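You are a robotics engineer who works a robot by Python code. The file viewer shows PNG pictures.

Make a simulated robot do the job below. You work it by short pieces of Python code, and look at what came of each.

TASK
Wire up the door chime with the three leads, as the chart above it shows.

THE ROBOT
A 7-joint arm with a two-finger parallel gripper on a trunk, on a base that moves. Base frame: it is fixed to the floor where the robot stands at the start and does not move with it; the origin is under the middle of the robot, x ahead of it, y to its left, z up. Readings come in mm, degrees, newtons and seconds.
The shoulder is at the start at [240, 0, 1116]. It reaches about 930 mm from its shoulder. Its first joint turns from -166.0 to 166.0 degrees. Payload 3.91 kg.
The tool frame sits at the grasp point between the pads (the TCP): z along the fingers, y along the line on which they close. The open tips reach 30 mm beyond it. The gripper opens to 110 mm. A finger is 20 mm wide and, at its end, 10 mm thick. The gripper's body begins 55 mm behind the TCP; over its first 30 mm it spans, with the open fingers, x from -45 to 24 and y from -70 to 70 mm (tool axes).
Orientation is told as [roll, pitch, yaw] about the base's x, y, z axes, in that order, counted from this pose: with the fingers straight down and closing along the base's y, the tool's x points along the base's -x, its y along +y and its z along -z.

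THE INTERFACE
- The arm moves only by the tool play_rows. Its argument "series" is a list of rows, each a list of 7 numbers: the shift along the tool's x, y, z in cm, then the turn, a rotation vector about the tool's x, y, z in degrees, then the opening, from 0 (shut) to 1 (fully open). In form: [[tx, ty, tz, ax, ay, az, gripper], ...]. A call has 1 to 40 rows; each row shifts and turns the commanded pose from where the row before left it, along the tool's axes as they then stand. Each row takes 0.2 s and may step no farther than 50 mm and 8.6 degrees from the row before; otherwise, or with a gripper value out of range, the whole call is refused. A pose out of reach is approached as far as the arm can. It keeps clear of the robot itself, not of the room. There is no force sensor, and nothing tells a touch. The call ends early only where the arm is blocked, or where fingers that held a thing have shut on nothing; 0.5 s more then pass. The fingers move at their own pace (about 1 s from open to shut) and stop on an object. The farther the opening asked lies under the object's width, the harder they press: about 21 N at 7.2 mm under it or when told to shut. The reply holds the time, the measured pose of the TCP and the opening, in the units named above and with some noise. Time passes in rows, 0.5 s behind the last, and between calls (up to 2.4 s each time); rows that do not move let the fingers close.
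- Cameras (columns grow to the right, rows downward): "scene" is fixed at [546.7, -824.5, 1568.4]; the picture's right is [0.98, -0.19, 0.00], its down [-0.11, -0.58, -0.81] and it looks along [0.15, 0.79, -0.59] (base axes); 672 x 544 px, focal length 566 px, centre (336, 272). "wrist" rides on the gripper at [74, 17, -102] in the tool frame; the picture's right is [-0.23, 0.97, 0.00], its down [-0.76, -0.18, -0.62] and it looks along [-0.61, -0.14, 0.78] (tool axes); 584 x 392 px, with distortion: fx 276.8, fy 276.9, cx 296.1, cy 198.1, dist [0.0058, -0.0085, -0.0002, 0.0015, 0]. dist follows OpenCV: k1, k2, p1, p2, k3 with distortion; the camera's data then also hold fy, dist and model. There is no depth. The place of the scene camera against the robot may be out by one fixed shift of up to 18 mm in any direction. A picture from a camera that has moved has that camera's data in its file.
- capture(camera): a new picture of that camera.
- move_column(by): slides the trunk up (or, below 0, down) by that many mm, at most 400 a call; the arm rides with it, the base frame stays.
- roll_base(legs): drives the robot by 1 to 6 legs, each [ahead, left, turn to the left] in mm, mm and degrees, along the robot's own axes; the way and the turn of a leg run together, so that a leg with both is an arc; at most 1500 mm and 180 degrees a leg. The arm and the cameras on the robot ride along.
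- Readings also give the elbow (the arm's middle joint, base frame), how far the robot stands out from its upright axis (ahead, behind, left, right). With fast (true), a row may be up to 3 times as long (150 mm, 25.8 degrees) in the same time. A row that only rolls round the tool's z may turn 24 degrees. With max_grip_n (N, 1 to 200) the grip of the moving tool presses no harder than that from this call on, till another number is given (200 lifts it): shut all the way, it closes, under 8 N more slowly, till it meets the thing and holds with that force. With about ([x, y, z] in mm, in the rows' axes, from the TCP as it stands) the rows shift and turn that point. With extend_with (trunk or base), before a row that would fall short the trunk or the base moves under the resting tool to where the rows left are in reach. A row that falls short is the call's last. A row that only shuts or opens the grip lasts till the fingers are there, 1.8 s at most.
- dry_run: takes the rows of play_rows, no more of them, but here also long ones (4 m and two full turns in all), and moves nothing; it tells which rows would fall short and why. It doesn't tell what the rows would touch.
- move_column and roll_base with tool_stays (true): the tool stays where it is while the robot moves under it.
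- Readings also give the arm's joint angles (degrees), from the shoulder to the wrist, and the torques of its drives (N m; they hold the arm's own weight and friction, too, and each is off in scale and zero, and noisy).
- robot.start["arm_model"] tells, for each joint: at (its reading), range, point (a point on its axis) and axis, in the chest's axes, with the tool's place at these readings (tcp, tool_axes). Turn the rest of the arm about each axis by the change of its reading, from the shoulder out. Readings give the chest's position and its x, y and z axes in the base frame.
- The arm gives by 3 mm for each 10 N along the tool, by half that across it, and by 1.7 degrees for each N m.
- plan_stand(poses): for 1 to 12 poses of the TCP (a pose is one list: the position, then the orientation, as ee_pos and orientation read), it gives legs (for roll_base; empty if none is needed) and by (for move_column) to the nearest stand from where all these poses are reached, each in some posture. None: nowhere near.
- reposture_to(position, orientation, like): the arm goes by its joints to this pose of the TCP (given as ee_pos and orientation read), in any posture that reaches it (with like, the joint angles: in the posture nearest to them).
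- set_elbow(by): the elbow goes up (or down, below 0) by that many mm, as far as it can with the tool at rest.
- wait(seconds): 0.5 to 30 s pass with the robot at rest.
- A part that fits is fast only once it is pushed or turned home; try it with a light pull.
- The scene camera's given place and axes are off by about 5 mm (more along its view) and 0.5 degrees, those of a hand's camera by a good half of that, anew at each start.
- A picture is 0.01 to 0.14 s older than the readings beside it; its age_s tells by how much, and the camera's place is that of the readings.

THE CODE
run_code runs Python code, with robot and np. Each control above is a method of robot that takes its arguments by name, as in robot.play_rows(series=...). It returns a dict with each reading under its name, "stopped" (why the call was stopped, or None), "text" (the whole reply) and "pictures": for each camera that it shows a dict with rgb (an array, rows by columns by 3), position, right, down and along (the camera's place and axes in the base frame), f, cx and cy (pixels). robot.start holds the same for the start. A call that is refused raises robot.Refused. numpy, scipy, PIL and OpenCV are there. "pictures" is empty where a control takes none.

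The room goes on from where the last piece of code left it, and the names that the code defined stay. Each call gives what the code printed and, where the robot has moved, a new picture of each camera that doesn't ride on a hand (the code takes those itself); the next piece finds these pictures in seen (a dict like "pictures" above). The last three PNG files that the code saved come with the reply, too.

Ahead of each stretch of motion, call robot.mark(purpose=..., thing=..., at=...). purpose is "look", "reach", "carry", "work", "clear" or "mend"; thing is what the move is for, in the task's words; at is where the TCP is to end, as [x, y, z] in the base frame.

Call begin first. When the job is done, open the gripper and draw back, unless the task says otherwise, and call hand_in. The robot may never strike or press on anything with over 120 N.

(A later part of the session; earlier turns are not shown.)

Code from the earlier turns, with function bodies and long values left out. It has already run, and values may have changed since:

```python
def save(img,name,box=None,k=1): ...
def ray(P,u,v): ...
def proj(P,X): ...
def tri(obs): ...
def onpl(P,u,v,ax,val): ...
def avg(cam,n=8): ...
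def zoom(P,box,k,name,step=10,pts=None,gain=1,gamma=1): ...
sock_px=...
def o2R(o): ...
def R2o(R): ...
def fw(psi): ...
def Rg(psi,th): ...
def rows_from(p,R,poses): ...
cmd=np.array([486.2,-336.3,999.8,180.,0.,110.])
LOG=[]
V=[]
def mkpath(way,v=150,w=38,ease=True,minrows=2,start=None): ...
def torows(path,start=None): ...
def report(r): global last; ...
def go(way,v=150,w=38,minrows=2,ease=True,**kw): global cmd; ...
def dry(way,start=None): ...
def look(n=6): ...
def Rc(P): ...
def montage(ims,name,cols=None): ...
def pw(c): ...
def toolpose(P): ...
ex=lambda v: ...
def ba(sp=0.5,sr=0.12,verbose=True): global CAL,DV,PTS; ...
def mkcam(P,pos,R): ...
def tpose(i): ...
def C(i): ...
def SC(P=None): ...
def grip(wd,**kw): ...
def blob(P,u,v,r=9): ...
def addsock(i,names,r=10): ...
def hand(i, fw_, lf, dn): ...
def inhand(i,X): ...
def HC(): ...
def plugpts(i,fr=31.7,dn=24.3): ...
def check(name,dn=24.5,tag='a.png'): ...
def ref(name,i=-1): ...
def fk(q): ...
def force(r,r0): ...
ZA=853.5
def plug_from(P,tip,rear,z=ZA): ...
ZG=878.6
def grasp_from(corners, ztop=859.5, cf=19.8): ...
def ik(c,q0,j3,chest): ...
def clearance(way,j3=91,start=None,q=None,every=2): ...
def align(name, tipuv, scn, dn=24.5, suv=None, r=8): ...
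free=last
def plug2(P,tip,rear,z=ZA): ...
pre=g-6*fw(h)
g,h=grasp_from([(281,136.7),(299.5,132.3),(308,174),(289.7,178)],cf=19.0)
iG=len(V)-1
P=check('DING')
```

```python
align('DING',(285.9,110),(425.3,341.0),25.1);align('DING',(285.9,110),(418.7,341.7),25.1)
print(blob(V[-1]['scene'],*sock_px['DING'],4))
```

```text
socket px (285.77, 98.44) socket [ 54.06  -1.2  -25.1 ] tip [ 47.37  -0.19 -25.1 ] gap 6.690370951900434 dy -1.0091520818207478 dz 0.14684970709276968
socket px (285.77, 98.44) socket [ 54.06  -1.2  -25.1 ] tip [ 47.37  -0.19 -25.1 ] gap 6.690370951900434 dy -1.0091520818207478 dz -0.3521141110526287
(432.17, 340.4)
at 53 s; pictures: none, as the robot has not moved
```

```python
free=last
robot.mark(purpose='work',thing='red plug into the DING socket',at=[795,-203.3,971.6])
go([cmd+[4,-1.0,0,0,0,0],cmd+[11,-1.0,0,0,0,0]],v=14);print('F',force(last,free))
P=check('DING');ref('GONG')
```

```text
t 54.5 cmd [ 785.  -203.3  971.6  360.    45.     0. ] | pos [783.2, -204.4, 971.5] err [-1.8 -1.1 -0.1] rot err [0.35 0.2  0.05] grip 12.2 stopped None
   q [-28.8, 104.0, 99.0, 114.4, 127.0, 75.9, -95.0] tau [0.26, 15.31, -9.43, -2.84, 1.22, -0.13, 0.06] elbow [563.8, 140.5, 1197.3] chest [138.8, 1.6, 1116.0]
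F [-2.06  1.47 -0.31]
view 24 cam in tool [  73.6    17.41 -102.81]
[-2.48 -1.72  0.54]
GONG (397.07, 91.44) in hand [ 43.1 -59.9 -24.5] +cmd [ 828.1 -263.2  947.1]
at 55 s; pictures: scene, a.png
```

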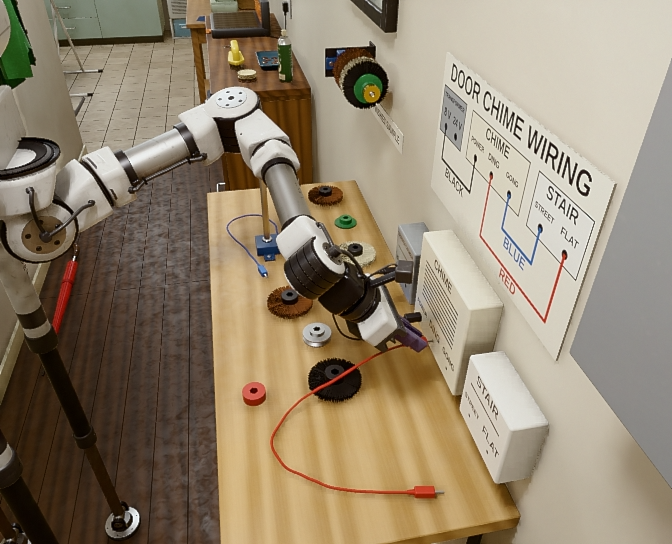

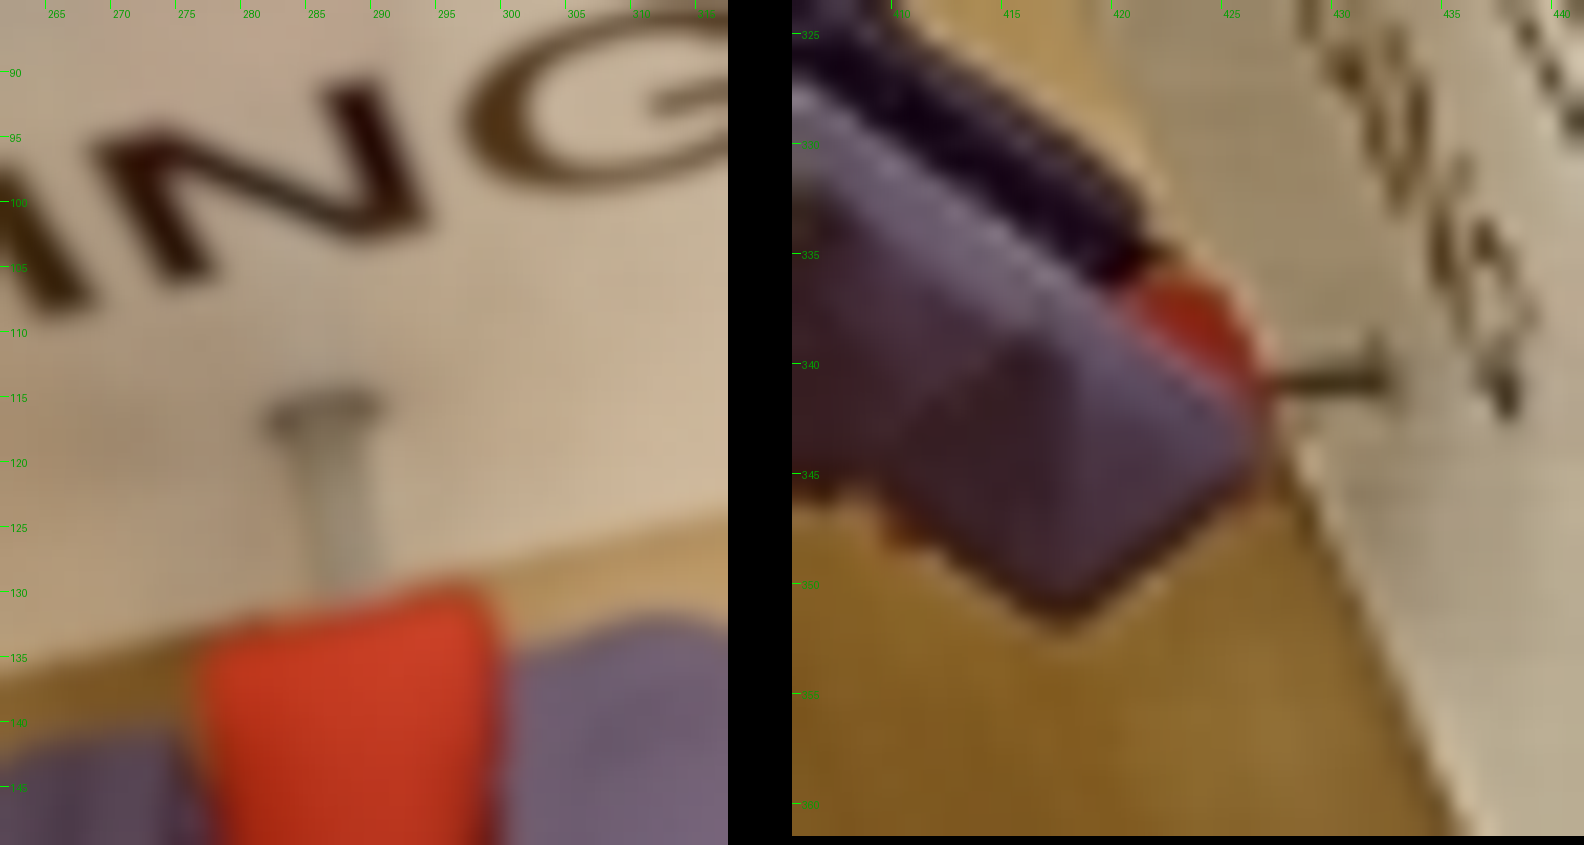

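```python
go([[800.4,cmd[1],971.6,360,45,0]],v=16);print('F',force(last,free));look();X=ref('GONG')
if X[0]<33.3:
    go([[827.65-X[0]-2,cmd[1],971.6,360,45,0]],v=15);print('F',force(last,free))
P=check('DING',tag='b.png');ref('GONG')
montage([zoom(V[i],(268,100,312,150),12,None,5,gain=1.2) for i in (-2,-1)],'a.png')
```

```text
t 56.1 cmd [ 800.4 -203.3  971.6  360.    45.     0. ] | pos [793.6, -205.3, 972.2] err [-6.8 -2.   0.6] rot err [0.43 0.7  0.02] grip 12.2 stopped None
   q [-28.3, 103.7, 99.0, 112.0, 126.0, 75.0, -93.1] tau [0.3, 16.96, -10.55, -7.1, 3.37, -0.87, 0.16] elbow [562.1, 135.6, 1195.6] chest [139.7, 0.4, 1116.7]
F [-14.92   5.15  -0.1 ]
view 25 cam in tool [  74.6    16.56 -100.64]
GONG (400.84, 111.0) in hand [ 32.22 -59.61 -24.5 ] +cmd [ 832.62 -262.91  947.1 ]
t 57.2 cmd [ 793.43 -203.3   971.6   360.     45.      0.  ] | pos [793.4, -205.2, 971.7] err [-0.03 -1.9   0.1 ] rot err [ 0.21 -0.1  -0.09] grip 12.2 stopped None
   q [-28.5, 103.6, 99.1, 112.6, 127.2, 75.1, -93.9] tau [0.79, 14.99, -8.52, -0.96, 0.56, -0.11, 0.07] elbow [562.8, 136.6, 1192.4] chest [140.8, -0.6, 1116.8]
F [ 2.14  1.05 -0.15]
view 26 cam in tool [  74.77   17.67 -101.3 ]
[ 0.51 -2.5   0.43]
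GONG (400.79, 110.89) in hand [ 32.29 -59.6  -24.5 ] +cmd [ 825.71 -262.9   947.1 ]
at 57 s; pictures: scene, b.png, a.png
```

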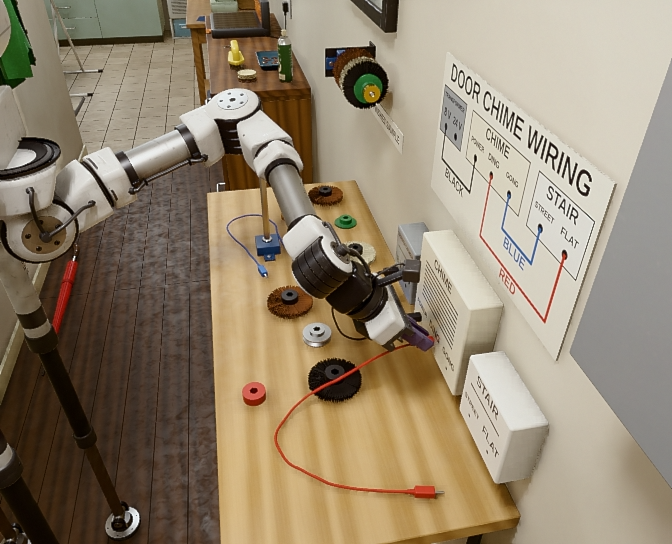

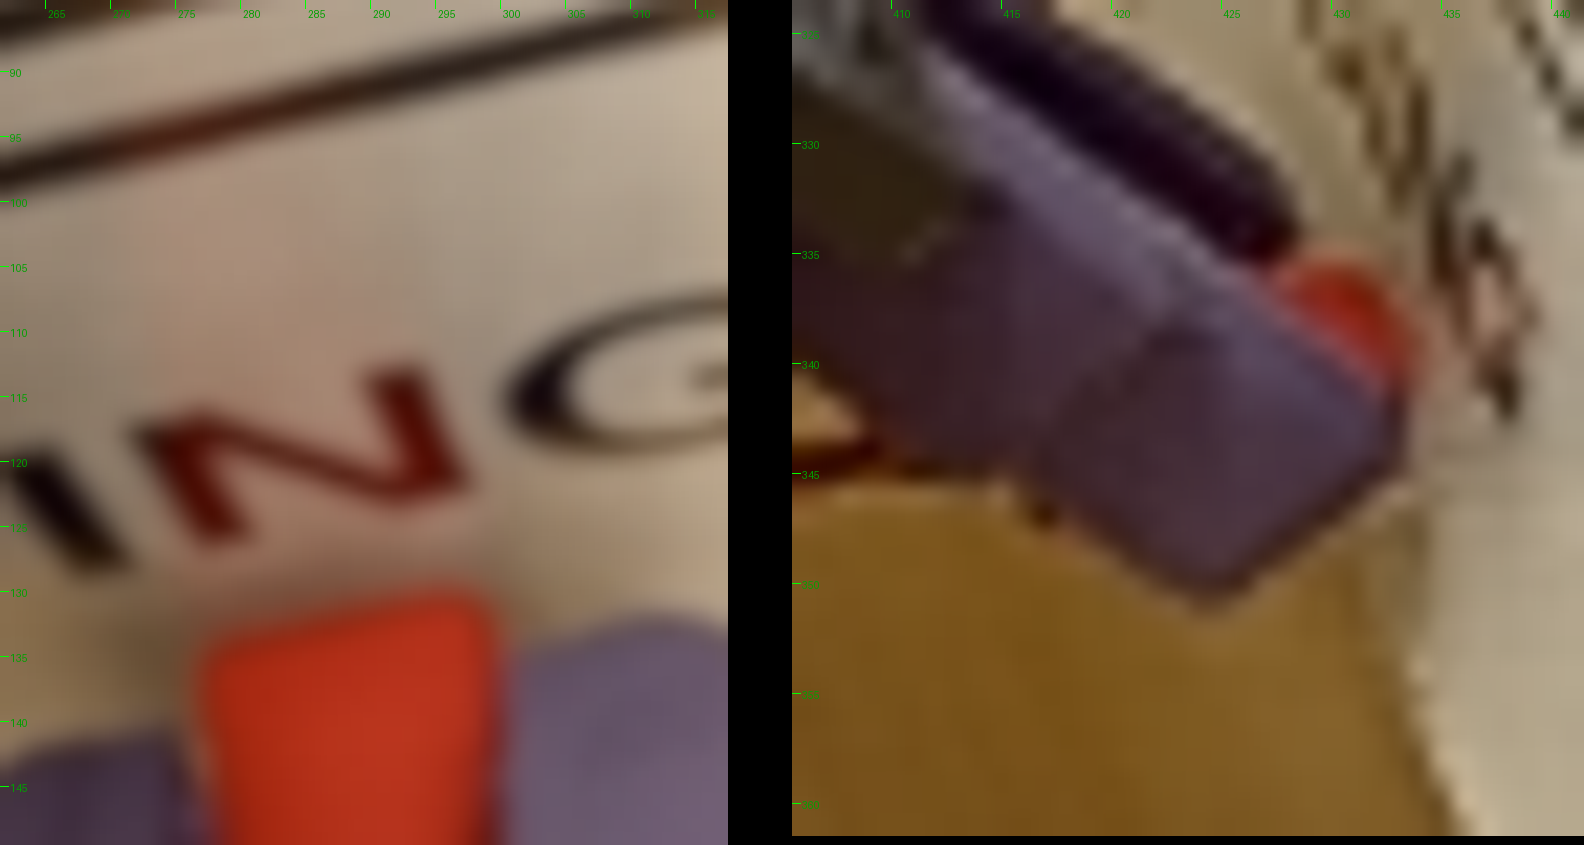

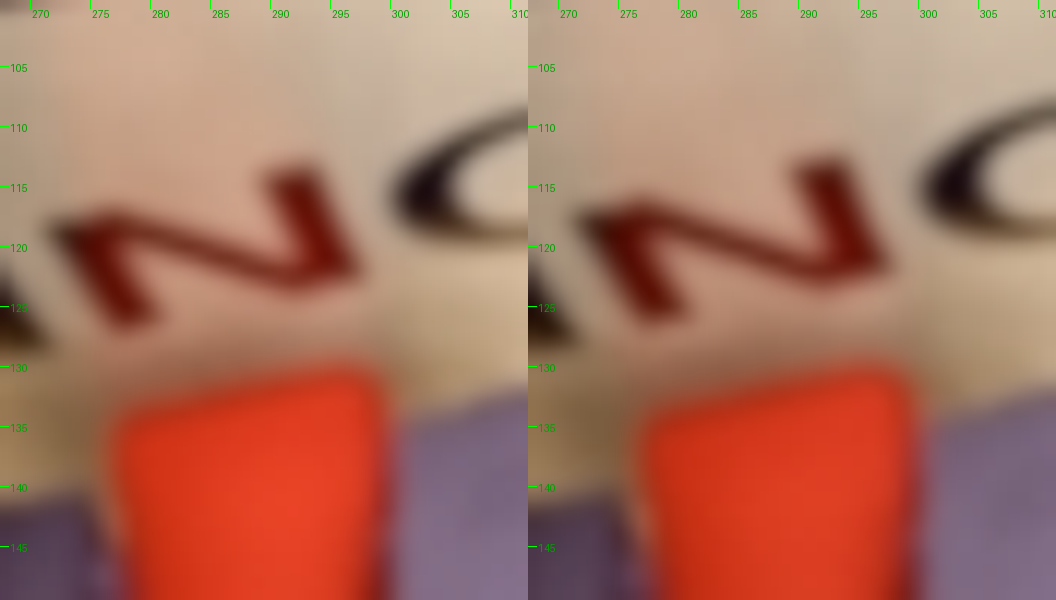

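```python
zoom(V[-1]['scene'],(390,470,460,515),14,'a.png',5)
g,h=plug2(SC(),(444.5,492.5),(415,491.3))
```

```text
tip [ 784.85 -406.61  853.5 ] rear [ 745.41 -396.82  853.5 ] len 40.64594881969483 heading 346.05446714020593
at 57 s; pictures: a.png
```

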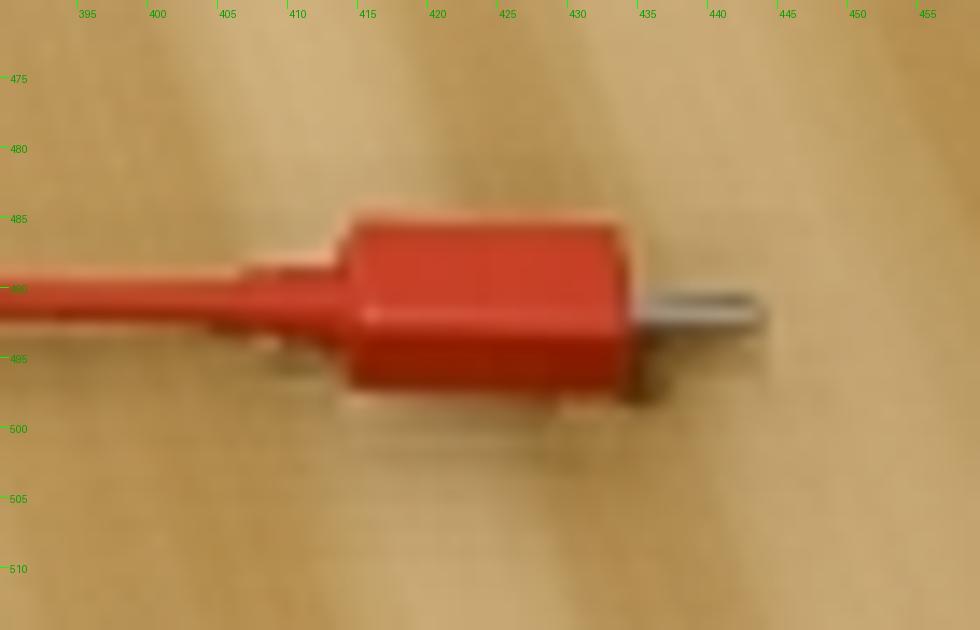

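```python
g,h=plug2(SC(),(444.3,491.9),(414.5,491.1))
robot.mark(purpose='clear',thing='red plug in the DING socket',at=[772,-207,1008])
grip(27)
go([[772,-207,1008,360,45,28]],ease=False)
robot.mark(purpose='reach',thing='red lead, second plug',at=[float(g[0]),float(g[1]),ZG])
go([[750,-290,1015,360,45,28],[736,-385,985,356,45,28]])
P=look();save(P['rgb'],'b.png',None,2)
PTS['FLAT']=onpl(SC(),*sock_px['FLAT'],2,946)
addsock(-1,['GONG','STREET','FLAT'])
pre=g-6*fw(h)
go([[pre[0],pre[1],905,h,45,28]])
P=look();zoom(P,(220,90,380,230),7,'a.png',10);print(toolpose(P)[0]-cmd[:3])
ba()
```

```text
tip [ 784.9  -405.69  853.5 ] rear [ 744.82 -396.39  853.5 ] len 41.148311865039744 heading 346.9371426776089
t 58.2 cmd [ 793.43 -203.3   971.6   360.     45.     27.  ] | pos [792.9, -204.9, 970.7] err [-0.53 -1.6  -0.9 ] rot err [-0.14  0.   -0.24] grip 27.0 stopped None
   q [-29.0, 103.4, 99.0, 113.0, 127.4, 74.5, -93.8] tau [-0.81, 15.57, -8.77, -1.72, 0.88, 0.13, 0.07] elbow [562.7, 140.3, 1194.5] chest [140.5, -0.6, 1116.8]
t 59.1 cmd [ 772. -207. 1008.  360.   45.   28.] | pos [771.4, -207.9, 1008.8] err [-0.6 -0.9  0.8] rot err [-0.14  0.   -0.34] grip 27.0 stopped None
   q [-30.0, 106.4, 94.5, 116.2, 123.1, 77.7, -93.9] tau [0.46, 14.04, -8.16, -2.73, 0.84, 0.08, 0.13] elbow [556.2, 140.4, 1215.5] chest [140.6, -0.6, 1116.7]
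t 61.3 cmd [ 736. -385.  985.  356.   45.   28.] | pos [735.2, -385.1, 986.2] err [-0.8 -0.1  1.2] rot err [ 0.16  0.19 -0.26] grip 27.0 stopped None
   q [-2.6, 103.1, 98.9, 100.8, 123.7, 83.6, -98.9] tau [-0.68, 16.42, -8.63, -2.09, 0.92, 0.14, 0.01] elbow [593.9, -19.0, 1190.7] chest [140.5, -0.6, 1117.0]
view 27 cam in tool [  72.43   17.86 -101.9 ]
GONG [103.56 109.48] (102.74, 109.42)
STREET [224.08  68.81] (223.25, 68.77)
FLAT [313.61  38.3 ] (313.27, 38.46)
t 62.8 cmd [ 733.13 -393.68  905.    346.94   45.     28.  ] | pos [731.4, -395.8, 903.2] err [-1.73 -2.12 -1.8 ] rot err [ 0.14 -0.03 -0.3 ] grip 27.0 stopped None
   q [-2.9, 97.8, 106.2, 102.2, 132.6, 73.9, -98.4] tau [-0.03, 17.3, -8.9, -2.11, 0.74, 0.27, 0.14] elbow [598.1, -16.3, 1153.0] chest [138.2, -0.3, 1114.2]
view 28 cam in tool [  72.89   15.75 -102.39]
[-2.74 -0.74 -2.02]
chi2 54.0 dof 68 mount [-3.26  1.56  0.51 -0.17  0.18 -0.02] +- [0.58 0.48 0.56 0.18 0.22 0.1 ] scene [-3.09  7.02 -7.79  0.   -0.34 -0.54] fing [-0.67 -0.09]
   wheel [ 541.92 -177.37  863.43] +- [0.56 0.85 0.95]
   k2top [ 564.62 -327.2   859.55] +- [0.46 0.35 0.98]
   k2tip [ 542.25 -325.06  856.44] +- [0.5  0.36 0.91]
   k1top [ 571.45 -247.24  858.73] +- [0.63 0.95 2.11]
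   corner [ 478.04 -454.02  847.12] +- [0.66 0.84 0.95]
   V8 [828.31 -13.69 946.54] +- [1.11 0.62 1.71]
   V24 [827.72 -59.91 947.09] +- [0.73 0.44 1.06]
   POWER [ 827.53 -144.85  946.91] +- [0.62 0.5  0.87]
   bluehub [783.58  33.29 874.66] +- [1.18 1.55 2.93]
   whitehub [793.01 179.52 878.  ] +- [2.92 8.06 7.63]
   DING [ 827.5  -204.78  946.52] +- [0.68 0.56 0.9 ]
   GONG [ 827.54 -265.    946.16] +- [0.62 0.53 0.79]
   STREET [ 827.23 -355.42  946.  ] +- [0.86 0.49 1.13]
   FLAT [ 826.86 -415.67  946.17] +- [1.05 0.55 1.39]
at 63 s; pictures: scene, b.png, a.png
```

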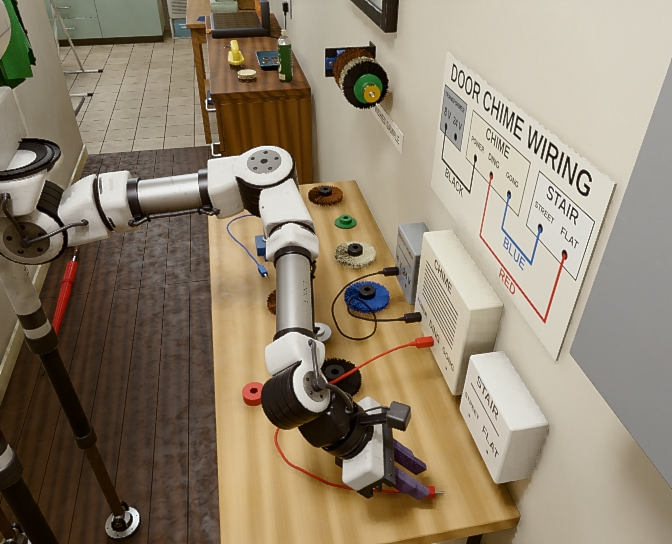

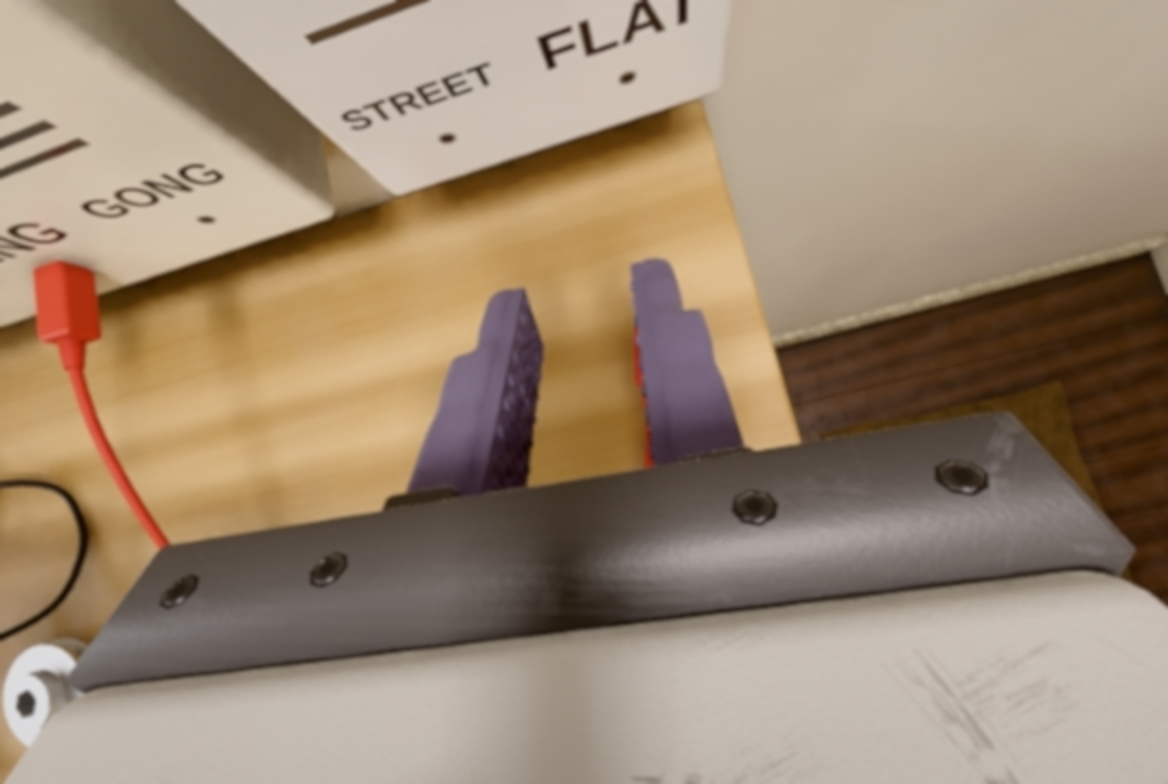

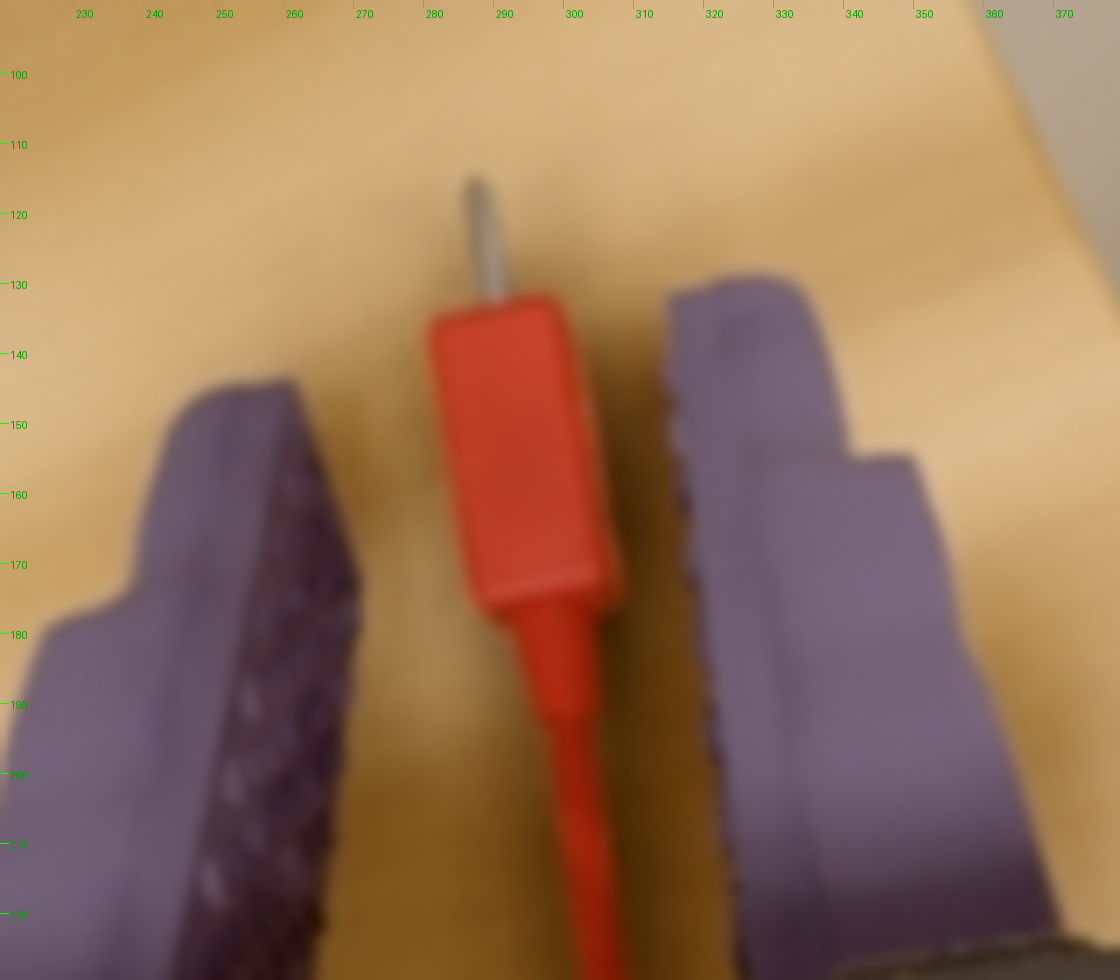

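```python
g,h=grasp_from([(280.3,135.2),(299,130.8),(306.5,173),(287.8,177.2)],ztop=861,cf=19.2)
go([[g[0],g[1],ZG+1.3,h,45,20]],v=60);print('F',force(last,LOG[-2][1]))
grip(0);P=look();iG=len(V)-1;print(toolpose(P)[0]-cmd[:3])
assert 10<last['grip_width']<14
robot.mark(purpose='carry',thing='red lead, second plug to the FLAT socket',at=[774,-414,972])
go([[g[0]+3,g[1]-3,930,h+3,45,0],[757,-413,971,360,45,0],[774,-414.3,972.2,360,45,0]],v=120)
P=check('FLAT');ref('STREET')
montage([zoom(V[iG],(245,90,335,200),8,None),zoom(V[-1],(245,90,335,200),8,None)],'b.png')
```

```text
len 27.273524165252482 wid 12.095917277027878 11.83345195805441 heading 347.50032134378546 centre [ 760.24 -397.76  861.  ] grasp [ 741.49 -393.61  861.  ]
t 64.1 cmd [ 741.49 -393.61  879.9   347.5    45.     20.  ] | pos [740.2, -394.5, 879.9] err [-1.29 -0.89  0.  ] rot err [ 0.14 -0.03 -0.26] grip 20.9 stopped None
   q [-2.2, 95.5, 107.9, 99.7, 134.8, 72.6, -98.8] tau [0.02, 16.84, -8.9, -1.21, 0.86, 0.15, 0.16] elbow [601.7, -19.9, 1136.9] chest [138.2, -0.4, 1114.2]
F [ 0.87  0.29 -0.4 ]
t 64.9 cmd [ 741.49 -393.61  879.9   347.5    45.      0.  ] | pos [740.2, -394.6, 880.0] err [-1.29 -0.99  0.1 ] rot err [ 0.14 -0.03 -0.26] grip 11.9 stopped None
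   q [-2.2, 95.5, 107.9, 99.7, 134.8, 72.6, -98.8] tau [-0.88, 17.2, -8.31, -1.46, 0.77, 0.2, 0.08] elbow [601.7, -19.9, 1136.9] chest [138.2, -0.4, 1114.2]
view 29 cam in tool [  74.33   15.82 -102.08]
[-1.23  0.26  0.69]
t 66.7 cmd [ 774.  -414.3  972.2  360.    45.     0. ] | pos [770.7, -416.1, 972.5] err [-3.3 -1.8  0.3] rot err [ 0.   0.2 -0.1] grip 11.8 stopped None
   q [4.1, 100.8, 101.1, 87.9, 123.9, 82.3, -97.3] tau [-0.7, 18.95, -8.37, -2.44, 0.97, 0.18, 0.07] elbow [592.4, -60.6, 1176.8] chest [139.6, -0.0, 1116.3]
view 30 cam in tool [  75.04   15.93 -103.06]
[-3.33 -0.89  2.11]
STREET (183.9, 119.71) in hand [ 55.64  60.91 -24.5 ] +cmd [ 829.64 -353.39  947.7 ]
at 67 s; pictures: scene, a.png, b.png
```

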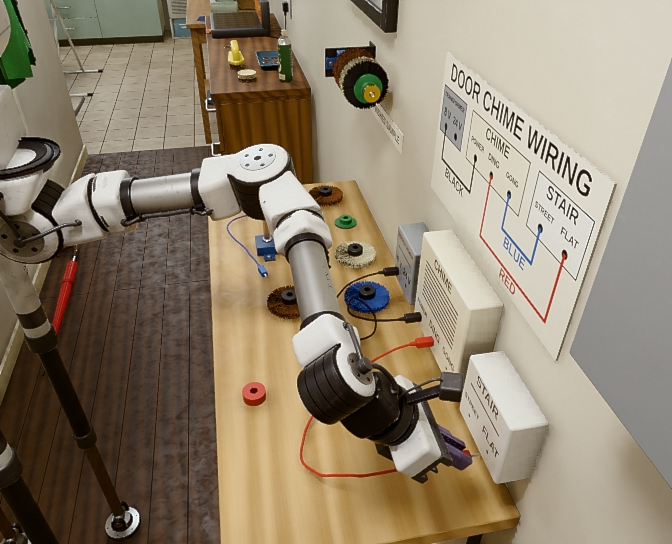

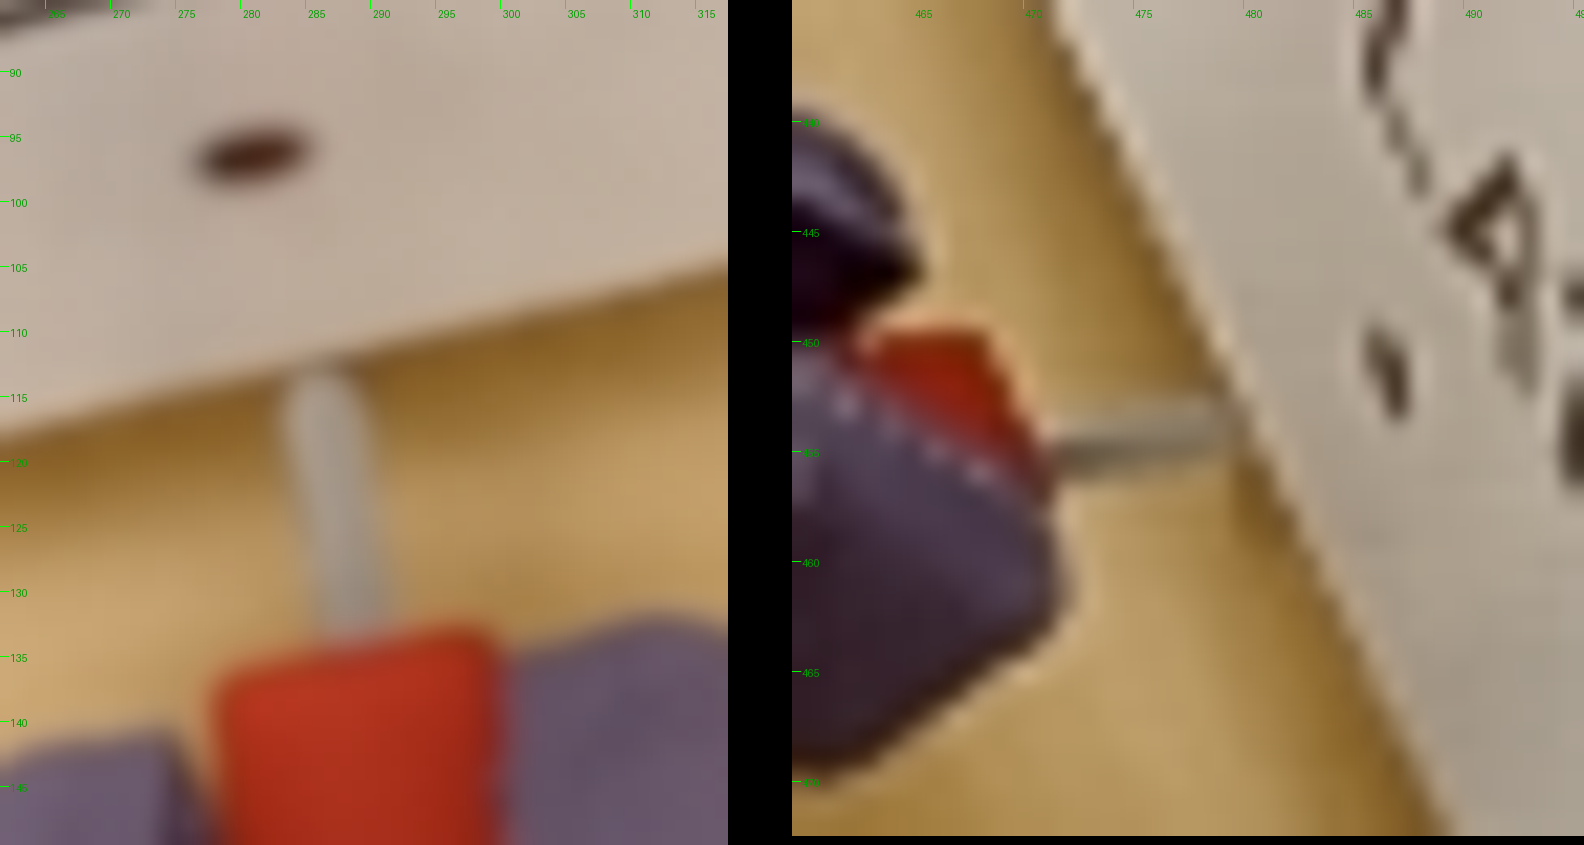

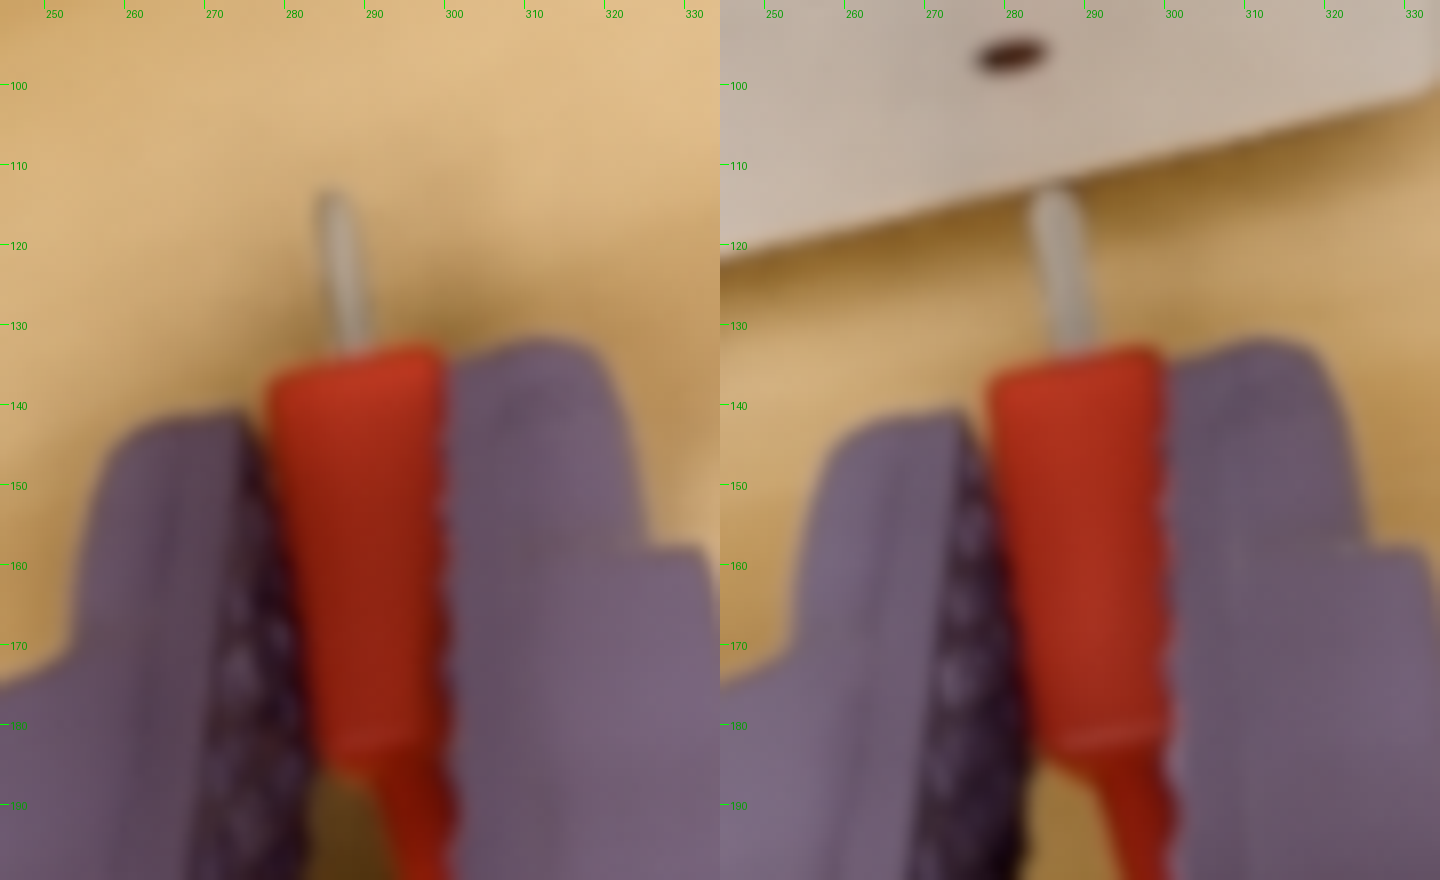

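```python
align('FLAT',(285.9,112.5),(476,454.2),26);align('FLAT',(285.9,112.5),(472,454.9),26)
print(onpl(HC(),288.8,134,2,-20),onpl(HC(),288.6,132,2,-26))
```

```text
socket px (280.95, 96.57) socket [ 56.3    1.45 -26.  ] tip [ 46.36   0.15 -26.  ] gap 9.945363641437694 dy 1.2945014622493751 dz -0.09809869791467918
socket px (280.95, 96.57) socket [ 56.3    1.45 -26.  ] tip [ 46.36   0.15 -26.  ] gap 9.945363641437694 dy 1.2945014622493751 dz -0.12128648049633739
[ 31.44  -0.24 -20.  ] [ 34.85   0.46 -26.  ]
at 67 s; pictures: none, as the robot has not moved
```

```python
free=last
robot.mark(purpose='work',thing='red plug into the FLAT socket',at=[798.5,-413,972.2])
go([cmd+[6,1.3,0,0,0,0],cmd+[14.5,1.3,0,0,0,0]],v=16);print('F',force(last,free))
P=check('FLAT');ref('STREET')
```

```text
t 68.3 cmd [ 788.5 -413.   972.2  360.    45.     0. ] | pos [786.0, -414.5, 973.3] err [-2.5 -1.5  1.1] rot err [ 0.   0.2 -0.1] grip 11.8 stopped None
   q [4.2, 100.5, 101.2, 85.5, 123.9, 81.0, -95.4] tau [-1.63, 18.75, -7.47, -2.94, 1.15, -0.14, 0.02] elbow [590.1, -61.7, 1173.7] chest [139.4, 0.2, 1116.3]
F [-2.9   1.13  1.79]
view 31 cam in tool [  74.13   17.23 -100.86]
[-1.77 -1.87  0.69]
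STREET (188.96, 142.67) in hand [ 41.02  59.43 -24.5 ] +cmd [ 829.52 -353.57  947.7 ]
at 68 s; pictures: scene, a.png
```

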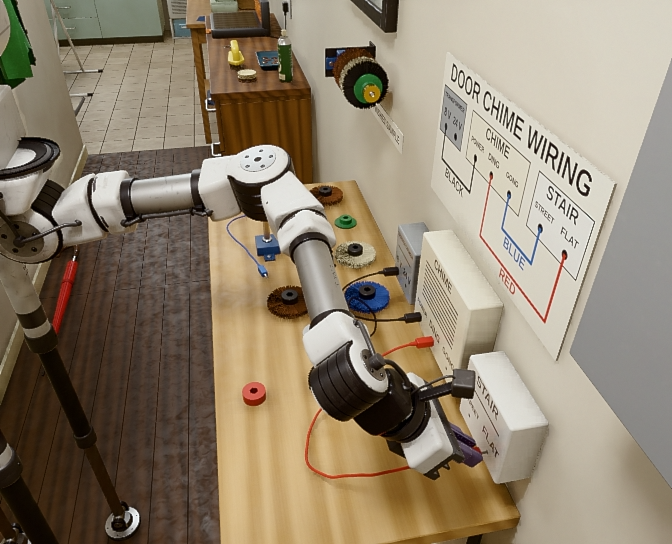

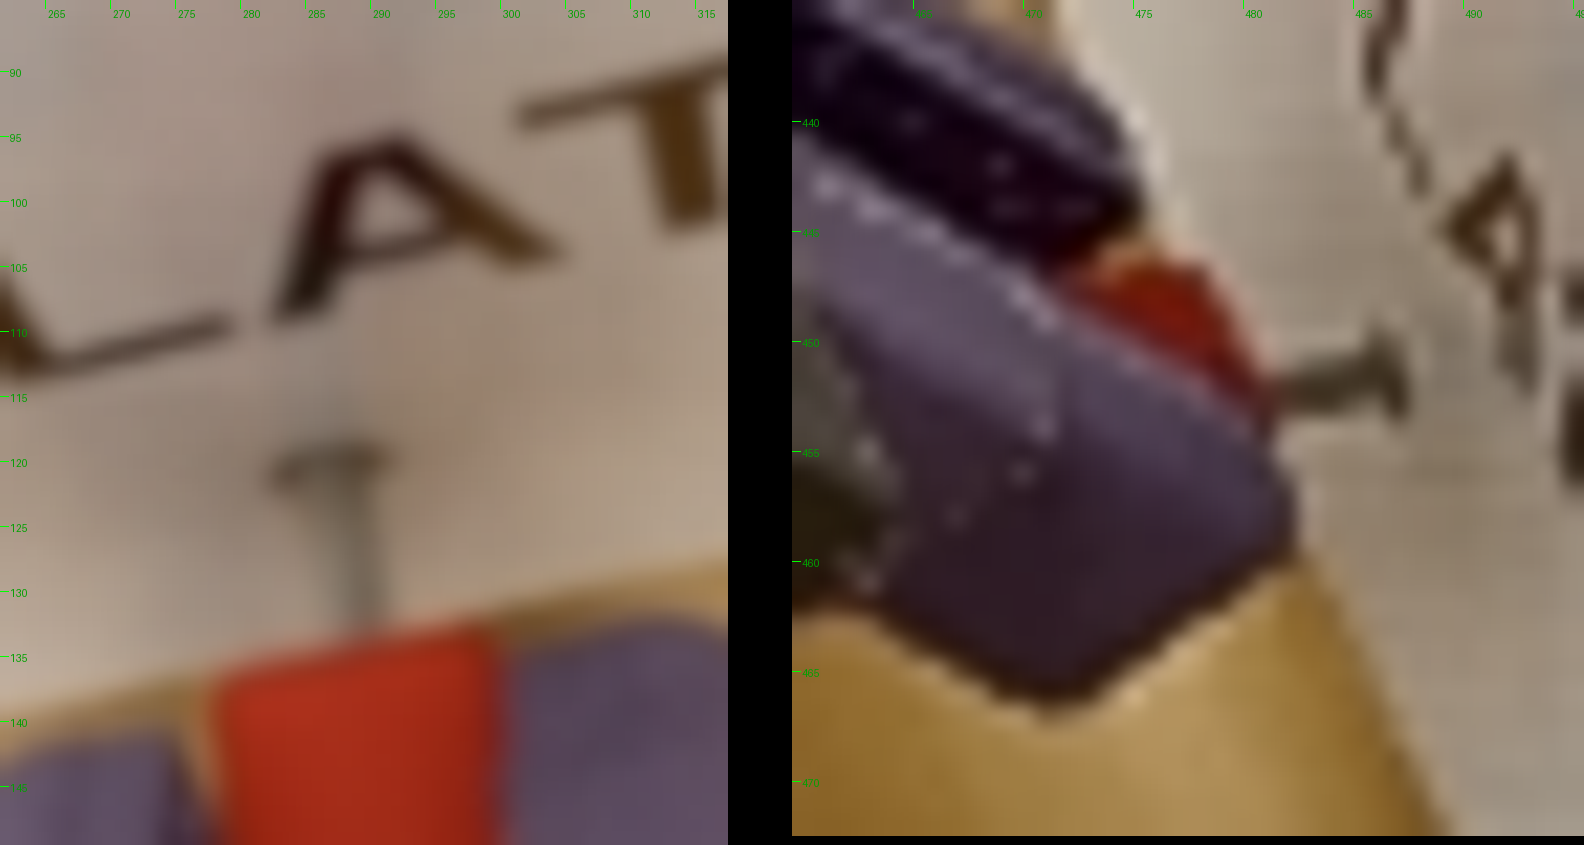

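```python
go([[803.8,cmd[1],cmd[2],360,45,0]],v=16);print('F',force(last,free));look();X=ref('STREET')
print('depth',55.64-X[0]-9.95)
if X[0]<31.7:
    go([[829.55-X[0]-2,cmd[1],cmd[2],360,45,0]],v=15);print('F',force(last,free))
P=check('FLAT',tag='b.png');ref('STREET')
montage([zoom(V[i],(268,100,312,150),12,None,5,gain=1.2) for i in (-2,-1)],'a.png')
S5=P['scene'];zoom(S5,(235,220,300,285),16,'c.png',5)
```

```text
t 69.8 cmd [ 803.8 -413.   972.2  360.    45.     0. ] | pos [795.9, -414.6, 974.4] err [-7.9 -1.6  2.2] rot err [ 0.   0.6 -0.3] grip 11.8 stopped None
   q [4.5, 100.1, 101.1, 83.0, 123.4, 80.0, -93.5] tau [-3.77, 20.87, -7.73, -7.32, 3.06, -0.73, 0.12] elbow [591.5, -62.0, 1172.9] chest [139.8, -0.0, 1116.2]
F [-14.09   4.25   1.43]
view 32 cam in tool [  72.96   17.2  -102.39]
STREET (191.14, 158.92) in hand [ 31.08  59.27 -24.5 ] +cmd [ 834.88 -353.73  947.7 ]
depth 14.611695201083567
t 70.9 cmd [ 796.47 -413.    972.2   360.     45.      0.  ] | pos [795.7, -414.5, 974.0] err [-0.77 -1.5   1.8 ] rot err [-0.07  0.2  -0.17] grip 11.8 stopped None
   q [4.4, 100.2, 101.2, 83.7, 124.0, 80.1, -94.2] tau [-1.31, 19.07, -7.38, -1.57, 0.57, 0.24, 0.05] elbow [592.6, -61.1, 1176.3] chest [138.9, 0.3, 1116.8]
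F [ 1.35 -0.81  0.67]
view 33 cam in tool [  73.84   16.91 -101.96]
[-0.63 -1.57  2.03]
STREET (190.92, 158.82) in hand [ 31.17  59.4  -24.5 ] +cmd [ 827.64 -353.6   947.7 ]
at 71 s; pictures: scene, b.png, a.png, c.png
```

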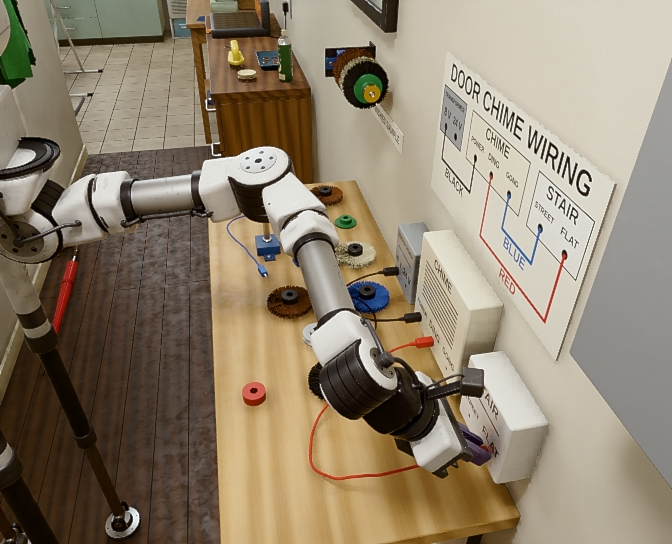

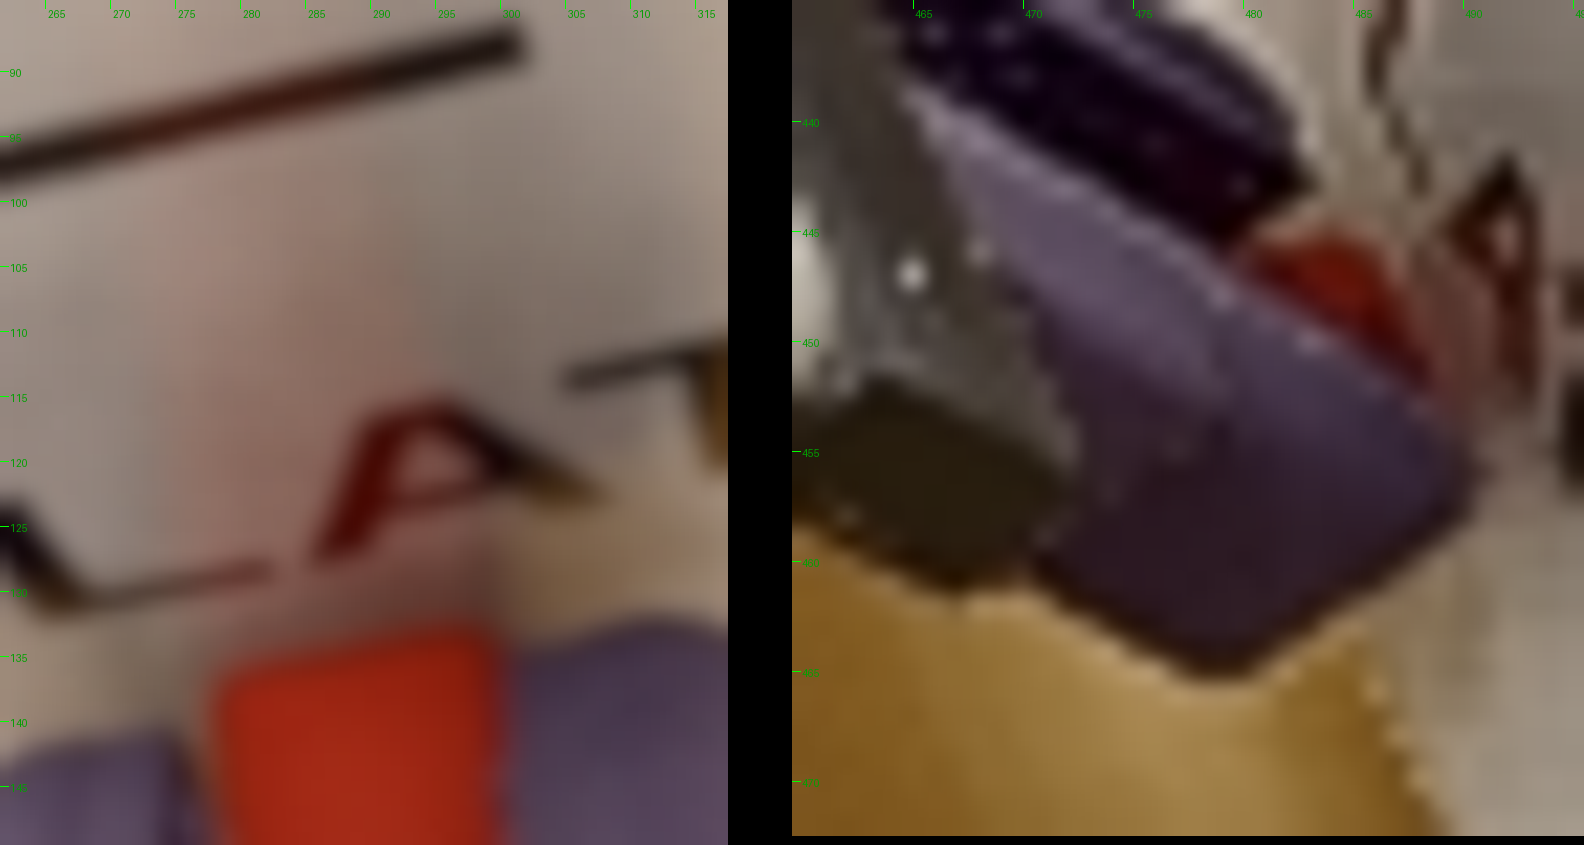

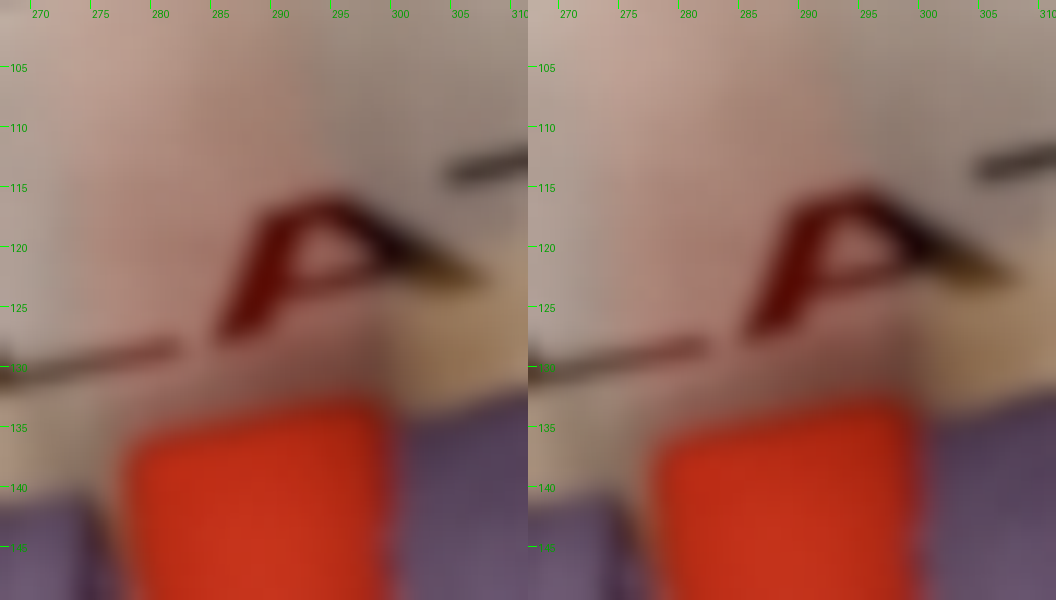

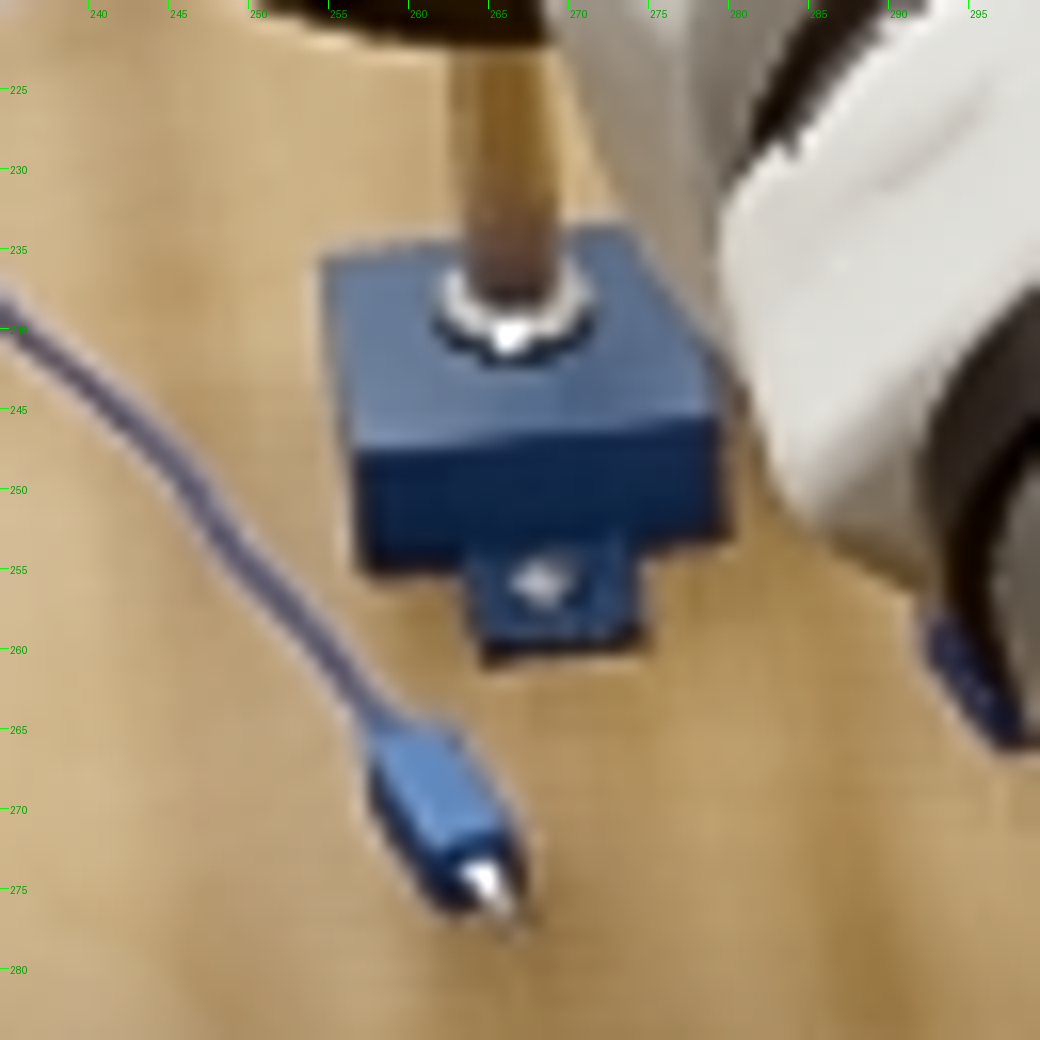

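```python
Sc=SC()
a=onpl(Sc,257,255.3,2,847.5);b=onpl(Sc,280,253.2,2,847.5);print('base front bottom',a,b)
t=onpl(Sc,256.7,247.5,1,a[1]);print('top',t)
cs=np.array([onpl(Sc,u,v,2,t[2]) for u,v in [(256.7,247.5),(279.3,245.4),(276.3,233.3),(254.5,235.5)]]);print(cs,cs.mean(0))
POST=cs.mean(0)[:2];print('post top',onpl(Sc,262,166,1,POST[1]))
b1=onpl(Sc,262,268.7,2,859.5);b2=onpl(Sc,296.8,259.3,2,859.5);print(b1,b2)
plug2(Sc,(267,277.3),(260.3,267));plug2(Sc,(302.3,267.7),(294.6,257.6))
print('b2 from wrist');plug2(C(15),(48,306),(15,321))
cab=[(260.3,267),(255,261),(249,254),(244,247),(236,240),(230,234),(226.7,228),(228,223),(233,218.5),(241,215.5),(250,214.3),(260,215),(270,220),(275,224),(276.5,231),(279,238),(285,248),(292,255),(294.6,257.6)]
CB=np.array([onpl(Sc,u,v,2,850) for u,v in cab]);print(np.round(CB[:,:2]).tolist(),np.linalg.norm(np.diff(CB,axis=0),axis=1).sum())
for n,b in (('b1',b1),('b2',b2)):
    for h in (250,260,270,283,300,305,310,315,320):
        d=np.r_[POST,0]-b;print(n,h,'back',round(-d@fw(h)),'left',round(d@fw(h+90)))
zoom(V[15],(0,270,90,392),8,'a.png',10,proj(C(15),np.vstack([cs,b2])))
def handpts(i):
    p,R=tpose(i);return [p+R@np.array([a,b,c]) for a in(-24,24) for b in(-60,60) for c in (-55,-100)]
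zoom(V[33]['scene'],(300,320,500,490),6,'b.png',20,proj(Sc,handpts(33)))
```

```text
base front bottom [583.06 231.49 847.5 ] [634.15 229.93 847.5 ]
top [583.99 231.49 868.19]
[[583.99 231.49 868.19]
 [633.74 230.29 868.19]
 [633.07 281.35 868.19]
 [583.48 281.52 868.19]] [608.57 256.16 868.19]
post top [ 610.97  256.16 1049.5 ]
[588.27 161.81 859.5 ] [665.41 182.04 859.5 ]
tip [595.92 137.55 853.5 ] rear [585.69 177.09 853.5 ] len 40.84606444536109 heading 284.5011088555624
tip [673.42 157.28 853.5 ] rear [662.67 197.97 853.5 ] len 42.08059716653423 heading 284.80282463382406
b2 from wrist
tip [673.59 154.9  853.5 ] rear [662.29 201.65 853.5 ] len 48.09728075978867 heading 283.5909028076625
[[586.0, 182.0], [577.0, 207.0], [566.0, 236.0], [557.0, 267.0], [541.0, 299.0], [529.0, 328.0], [523.0, 356.0], [527.0, 379.0], [540.0, 397.0], [560.0, 408.0], [582.0, 410.0], [606.0, 402.0], [627.0, 373.0], [637.0, 352.0], [637.0, 320.0], [639.0, 289.0], [647.0, 245.0], [659.0, 214.0], [663.0, 203.0]] 513.5687151088848
b1 250 back 96 left -13
b1 260 back 96 left 4
b1 270 back 94 left 20
b1 283 back 87 left 41
b1 300 back 72 left 65
b1 305 back 66 left 71
b1 310 back 59 left 76
b1 315 back 52 left 81
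b1 320 back 45 left 85
b2 250 back 50 left -79
b2 260 back 63 left -69
b2 270 back 74 left -57
b2 283 back 85 left -39
b2 300 back 93 left -12
b2 305 back 93 left -4
b2 310 back 93 left 4
b2 315 back 93 left 12
b2 320 back 91 left 20
at 71 s; pictures: a.png, b.png
```

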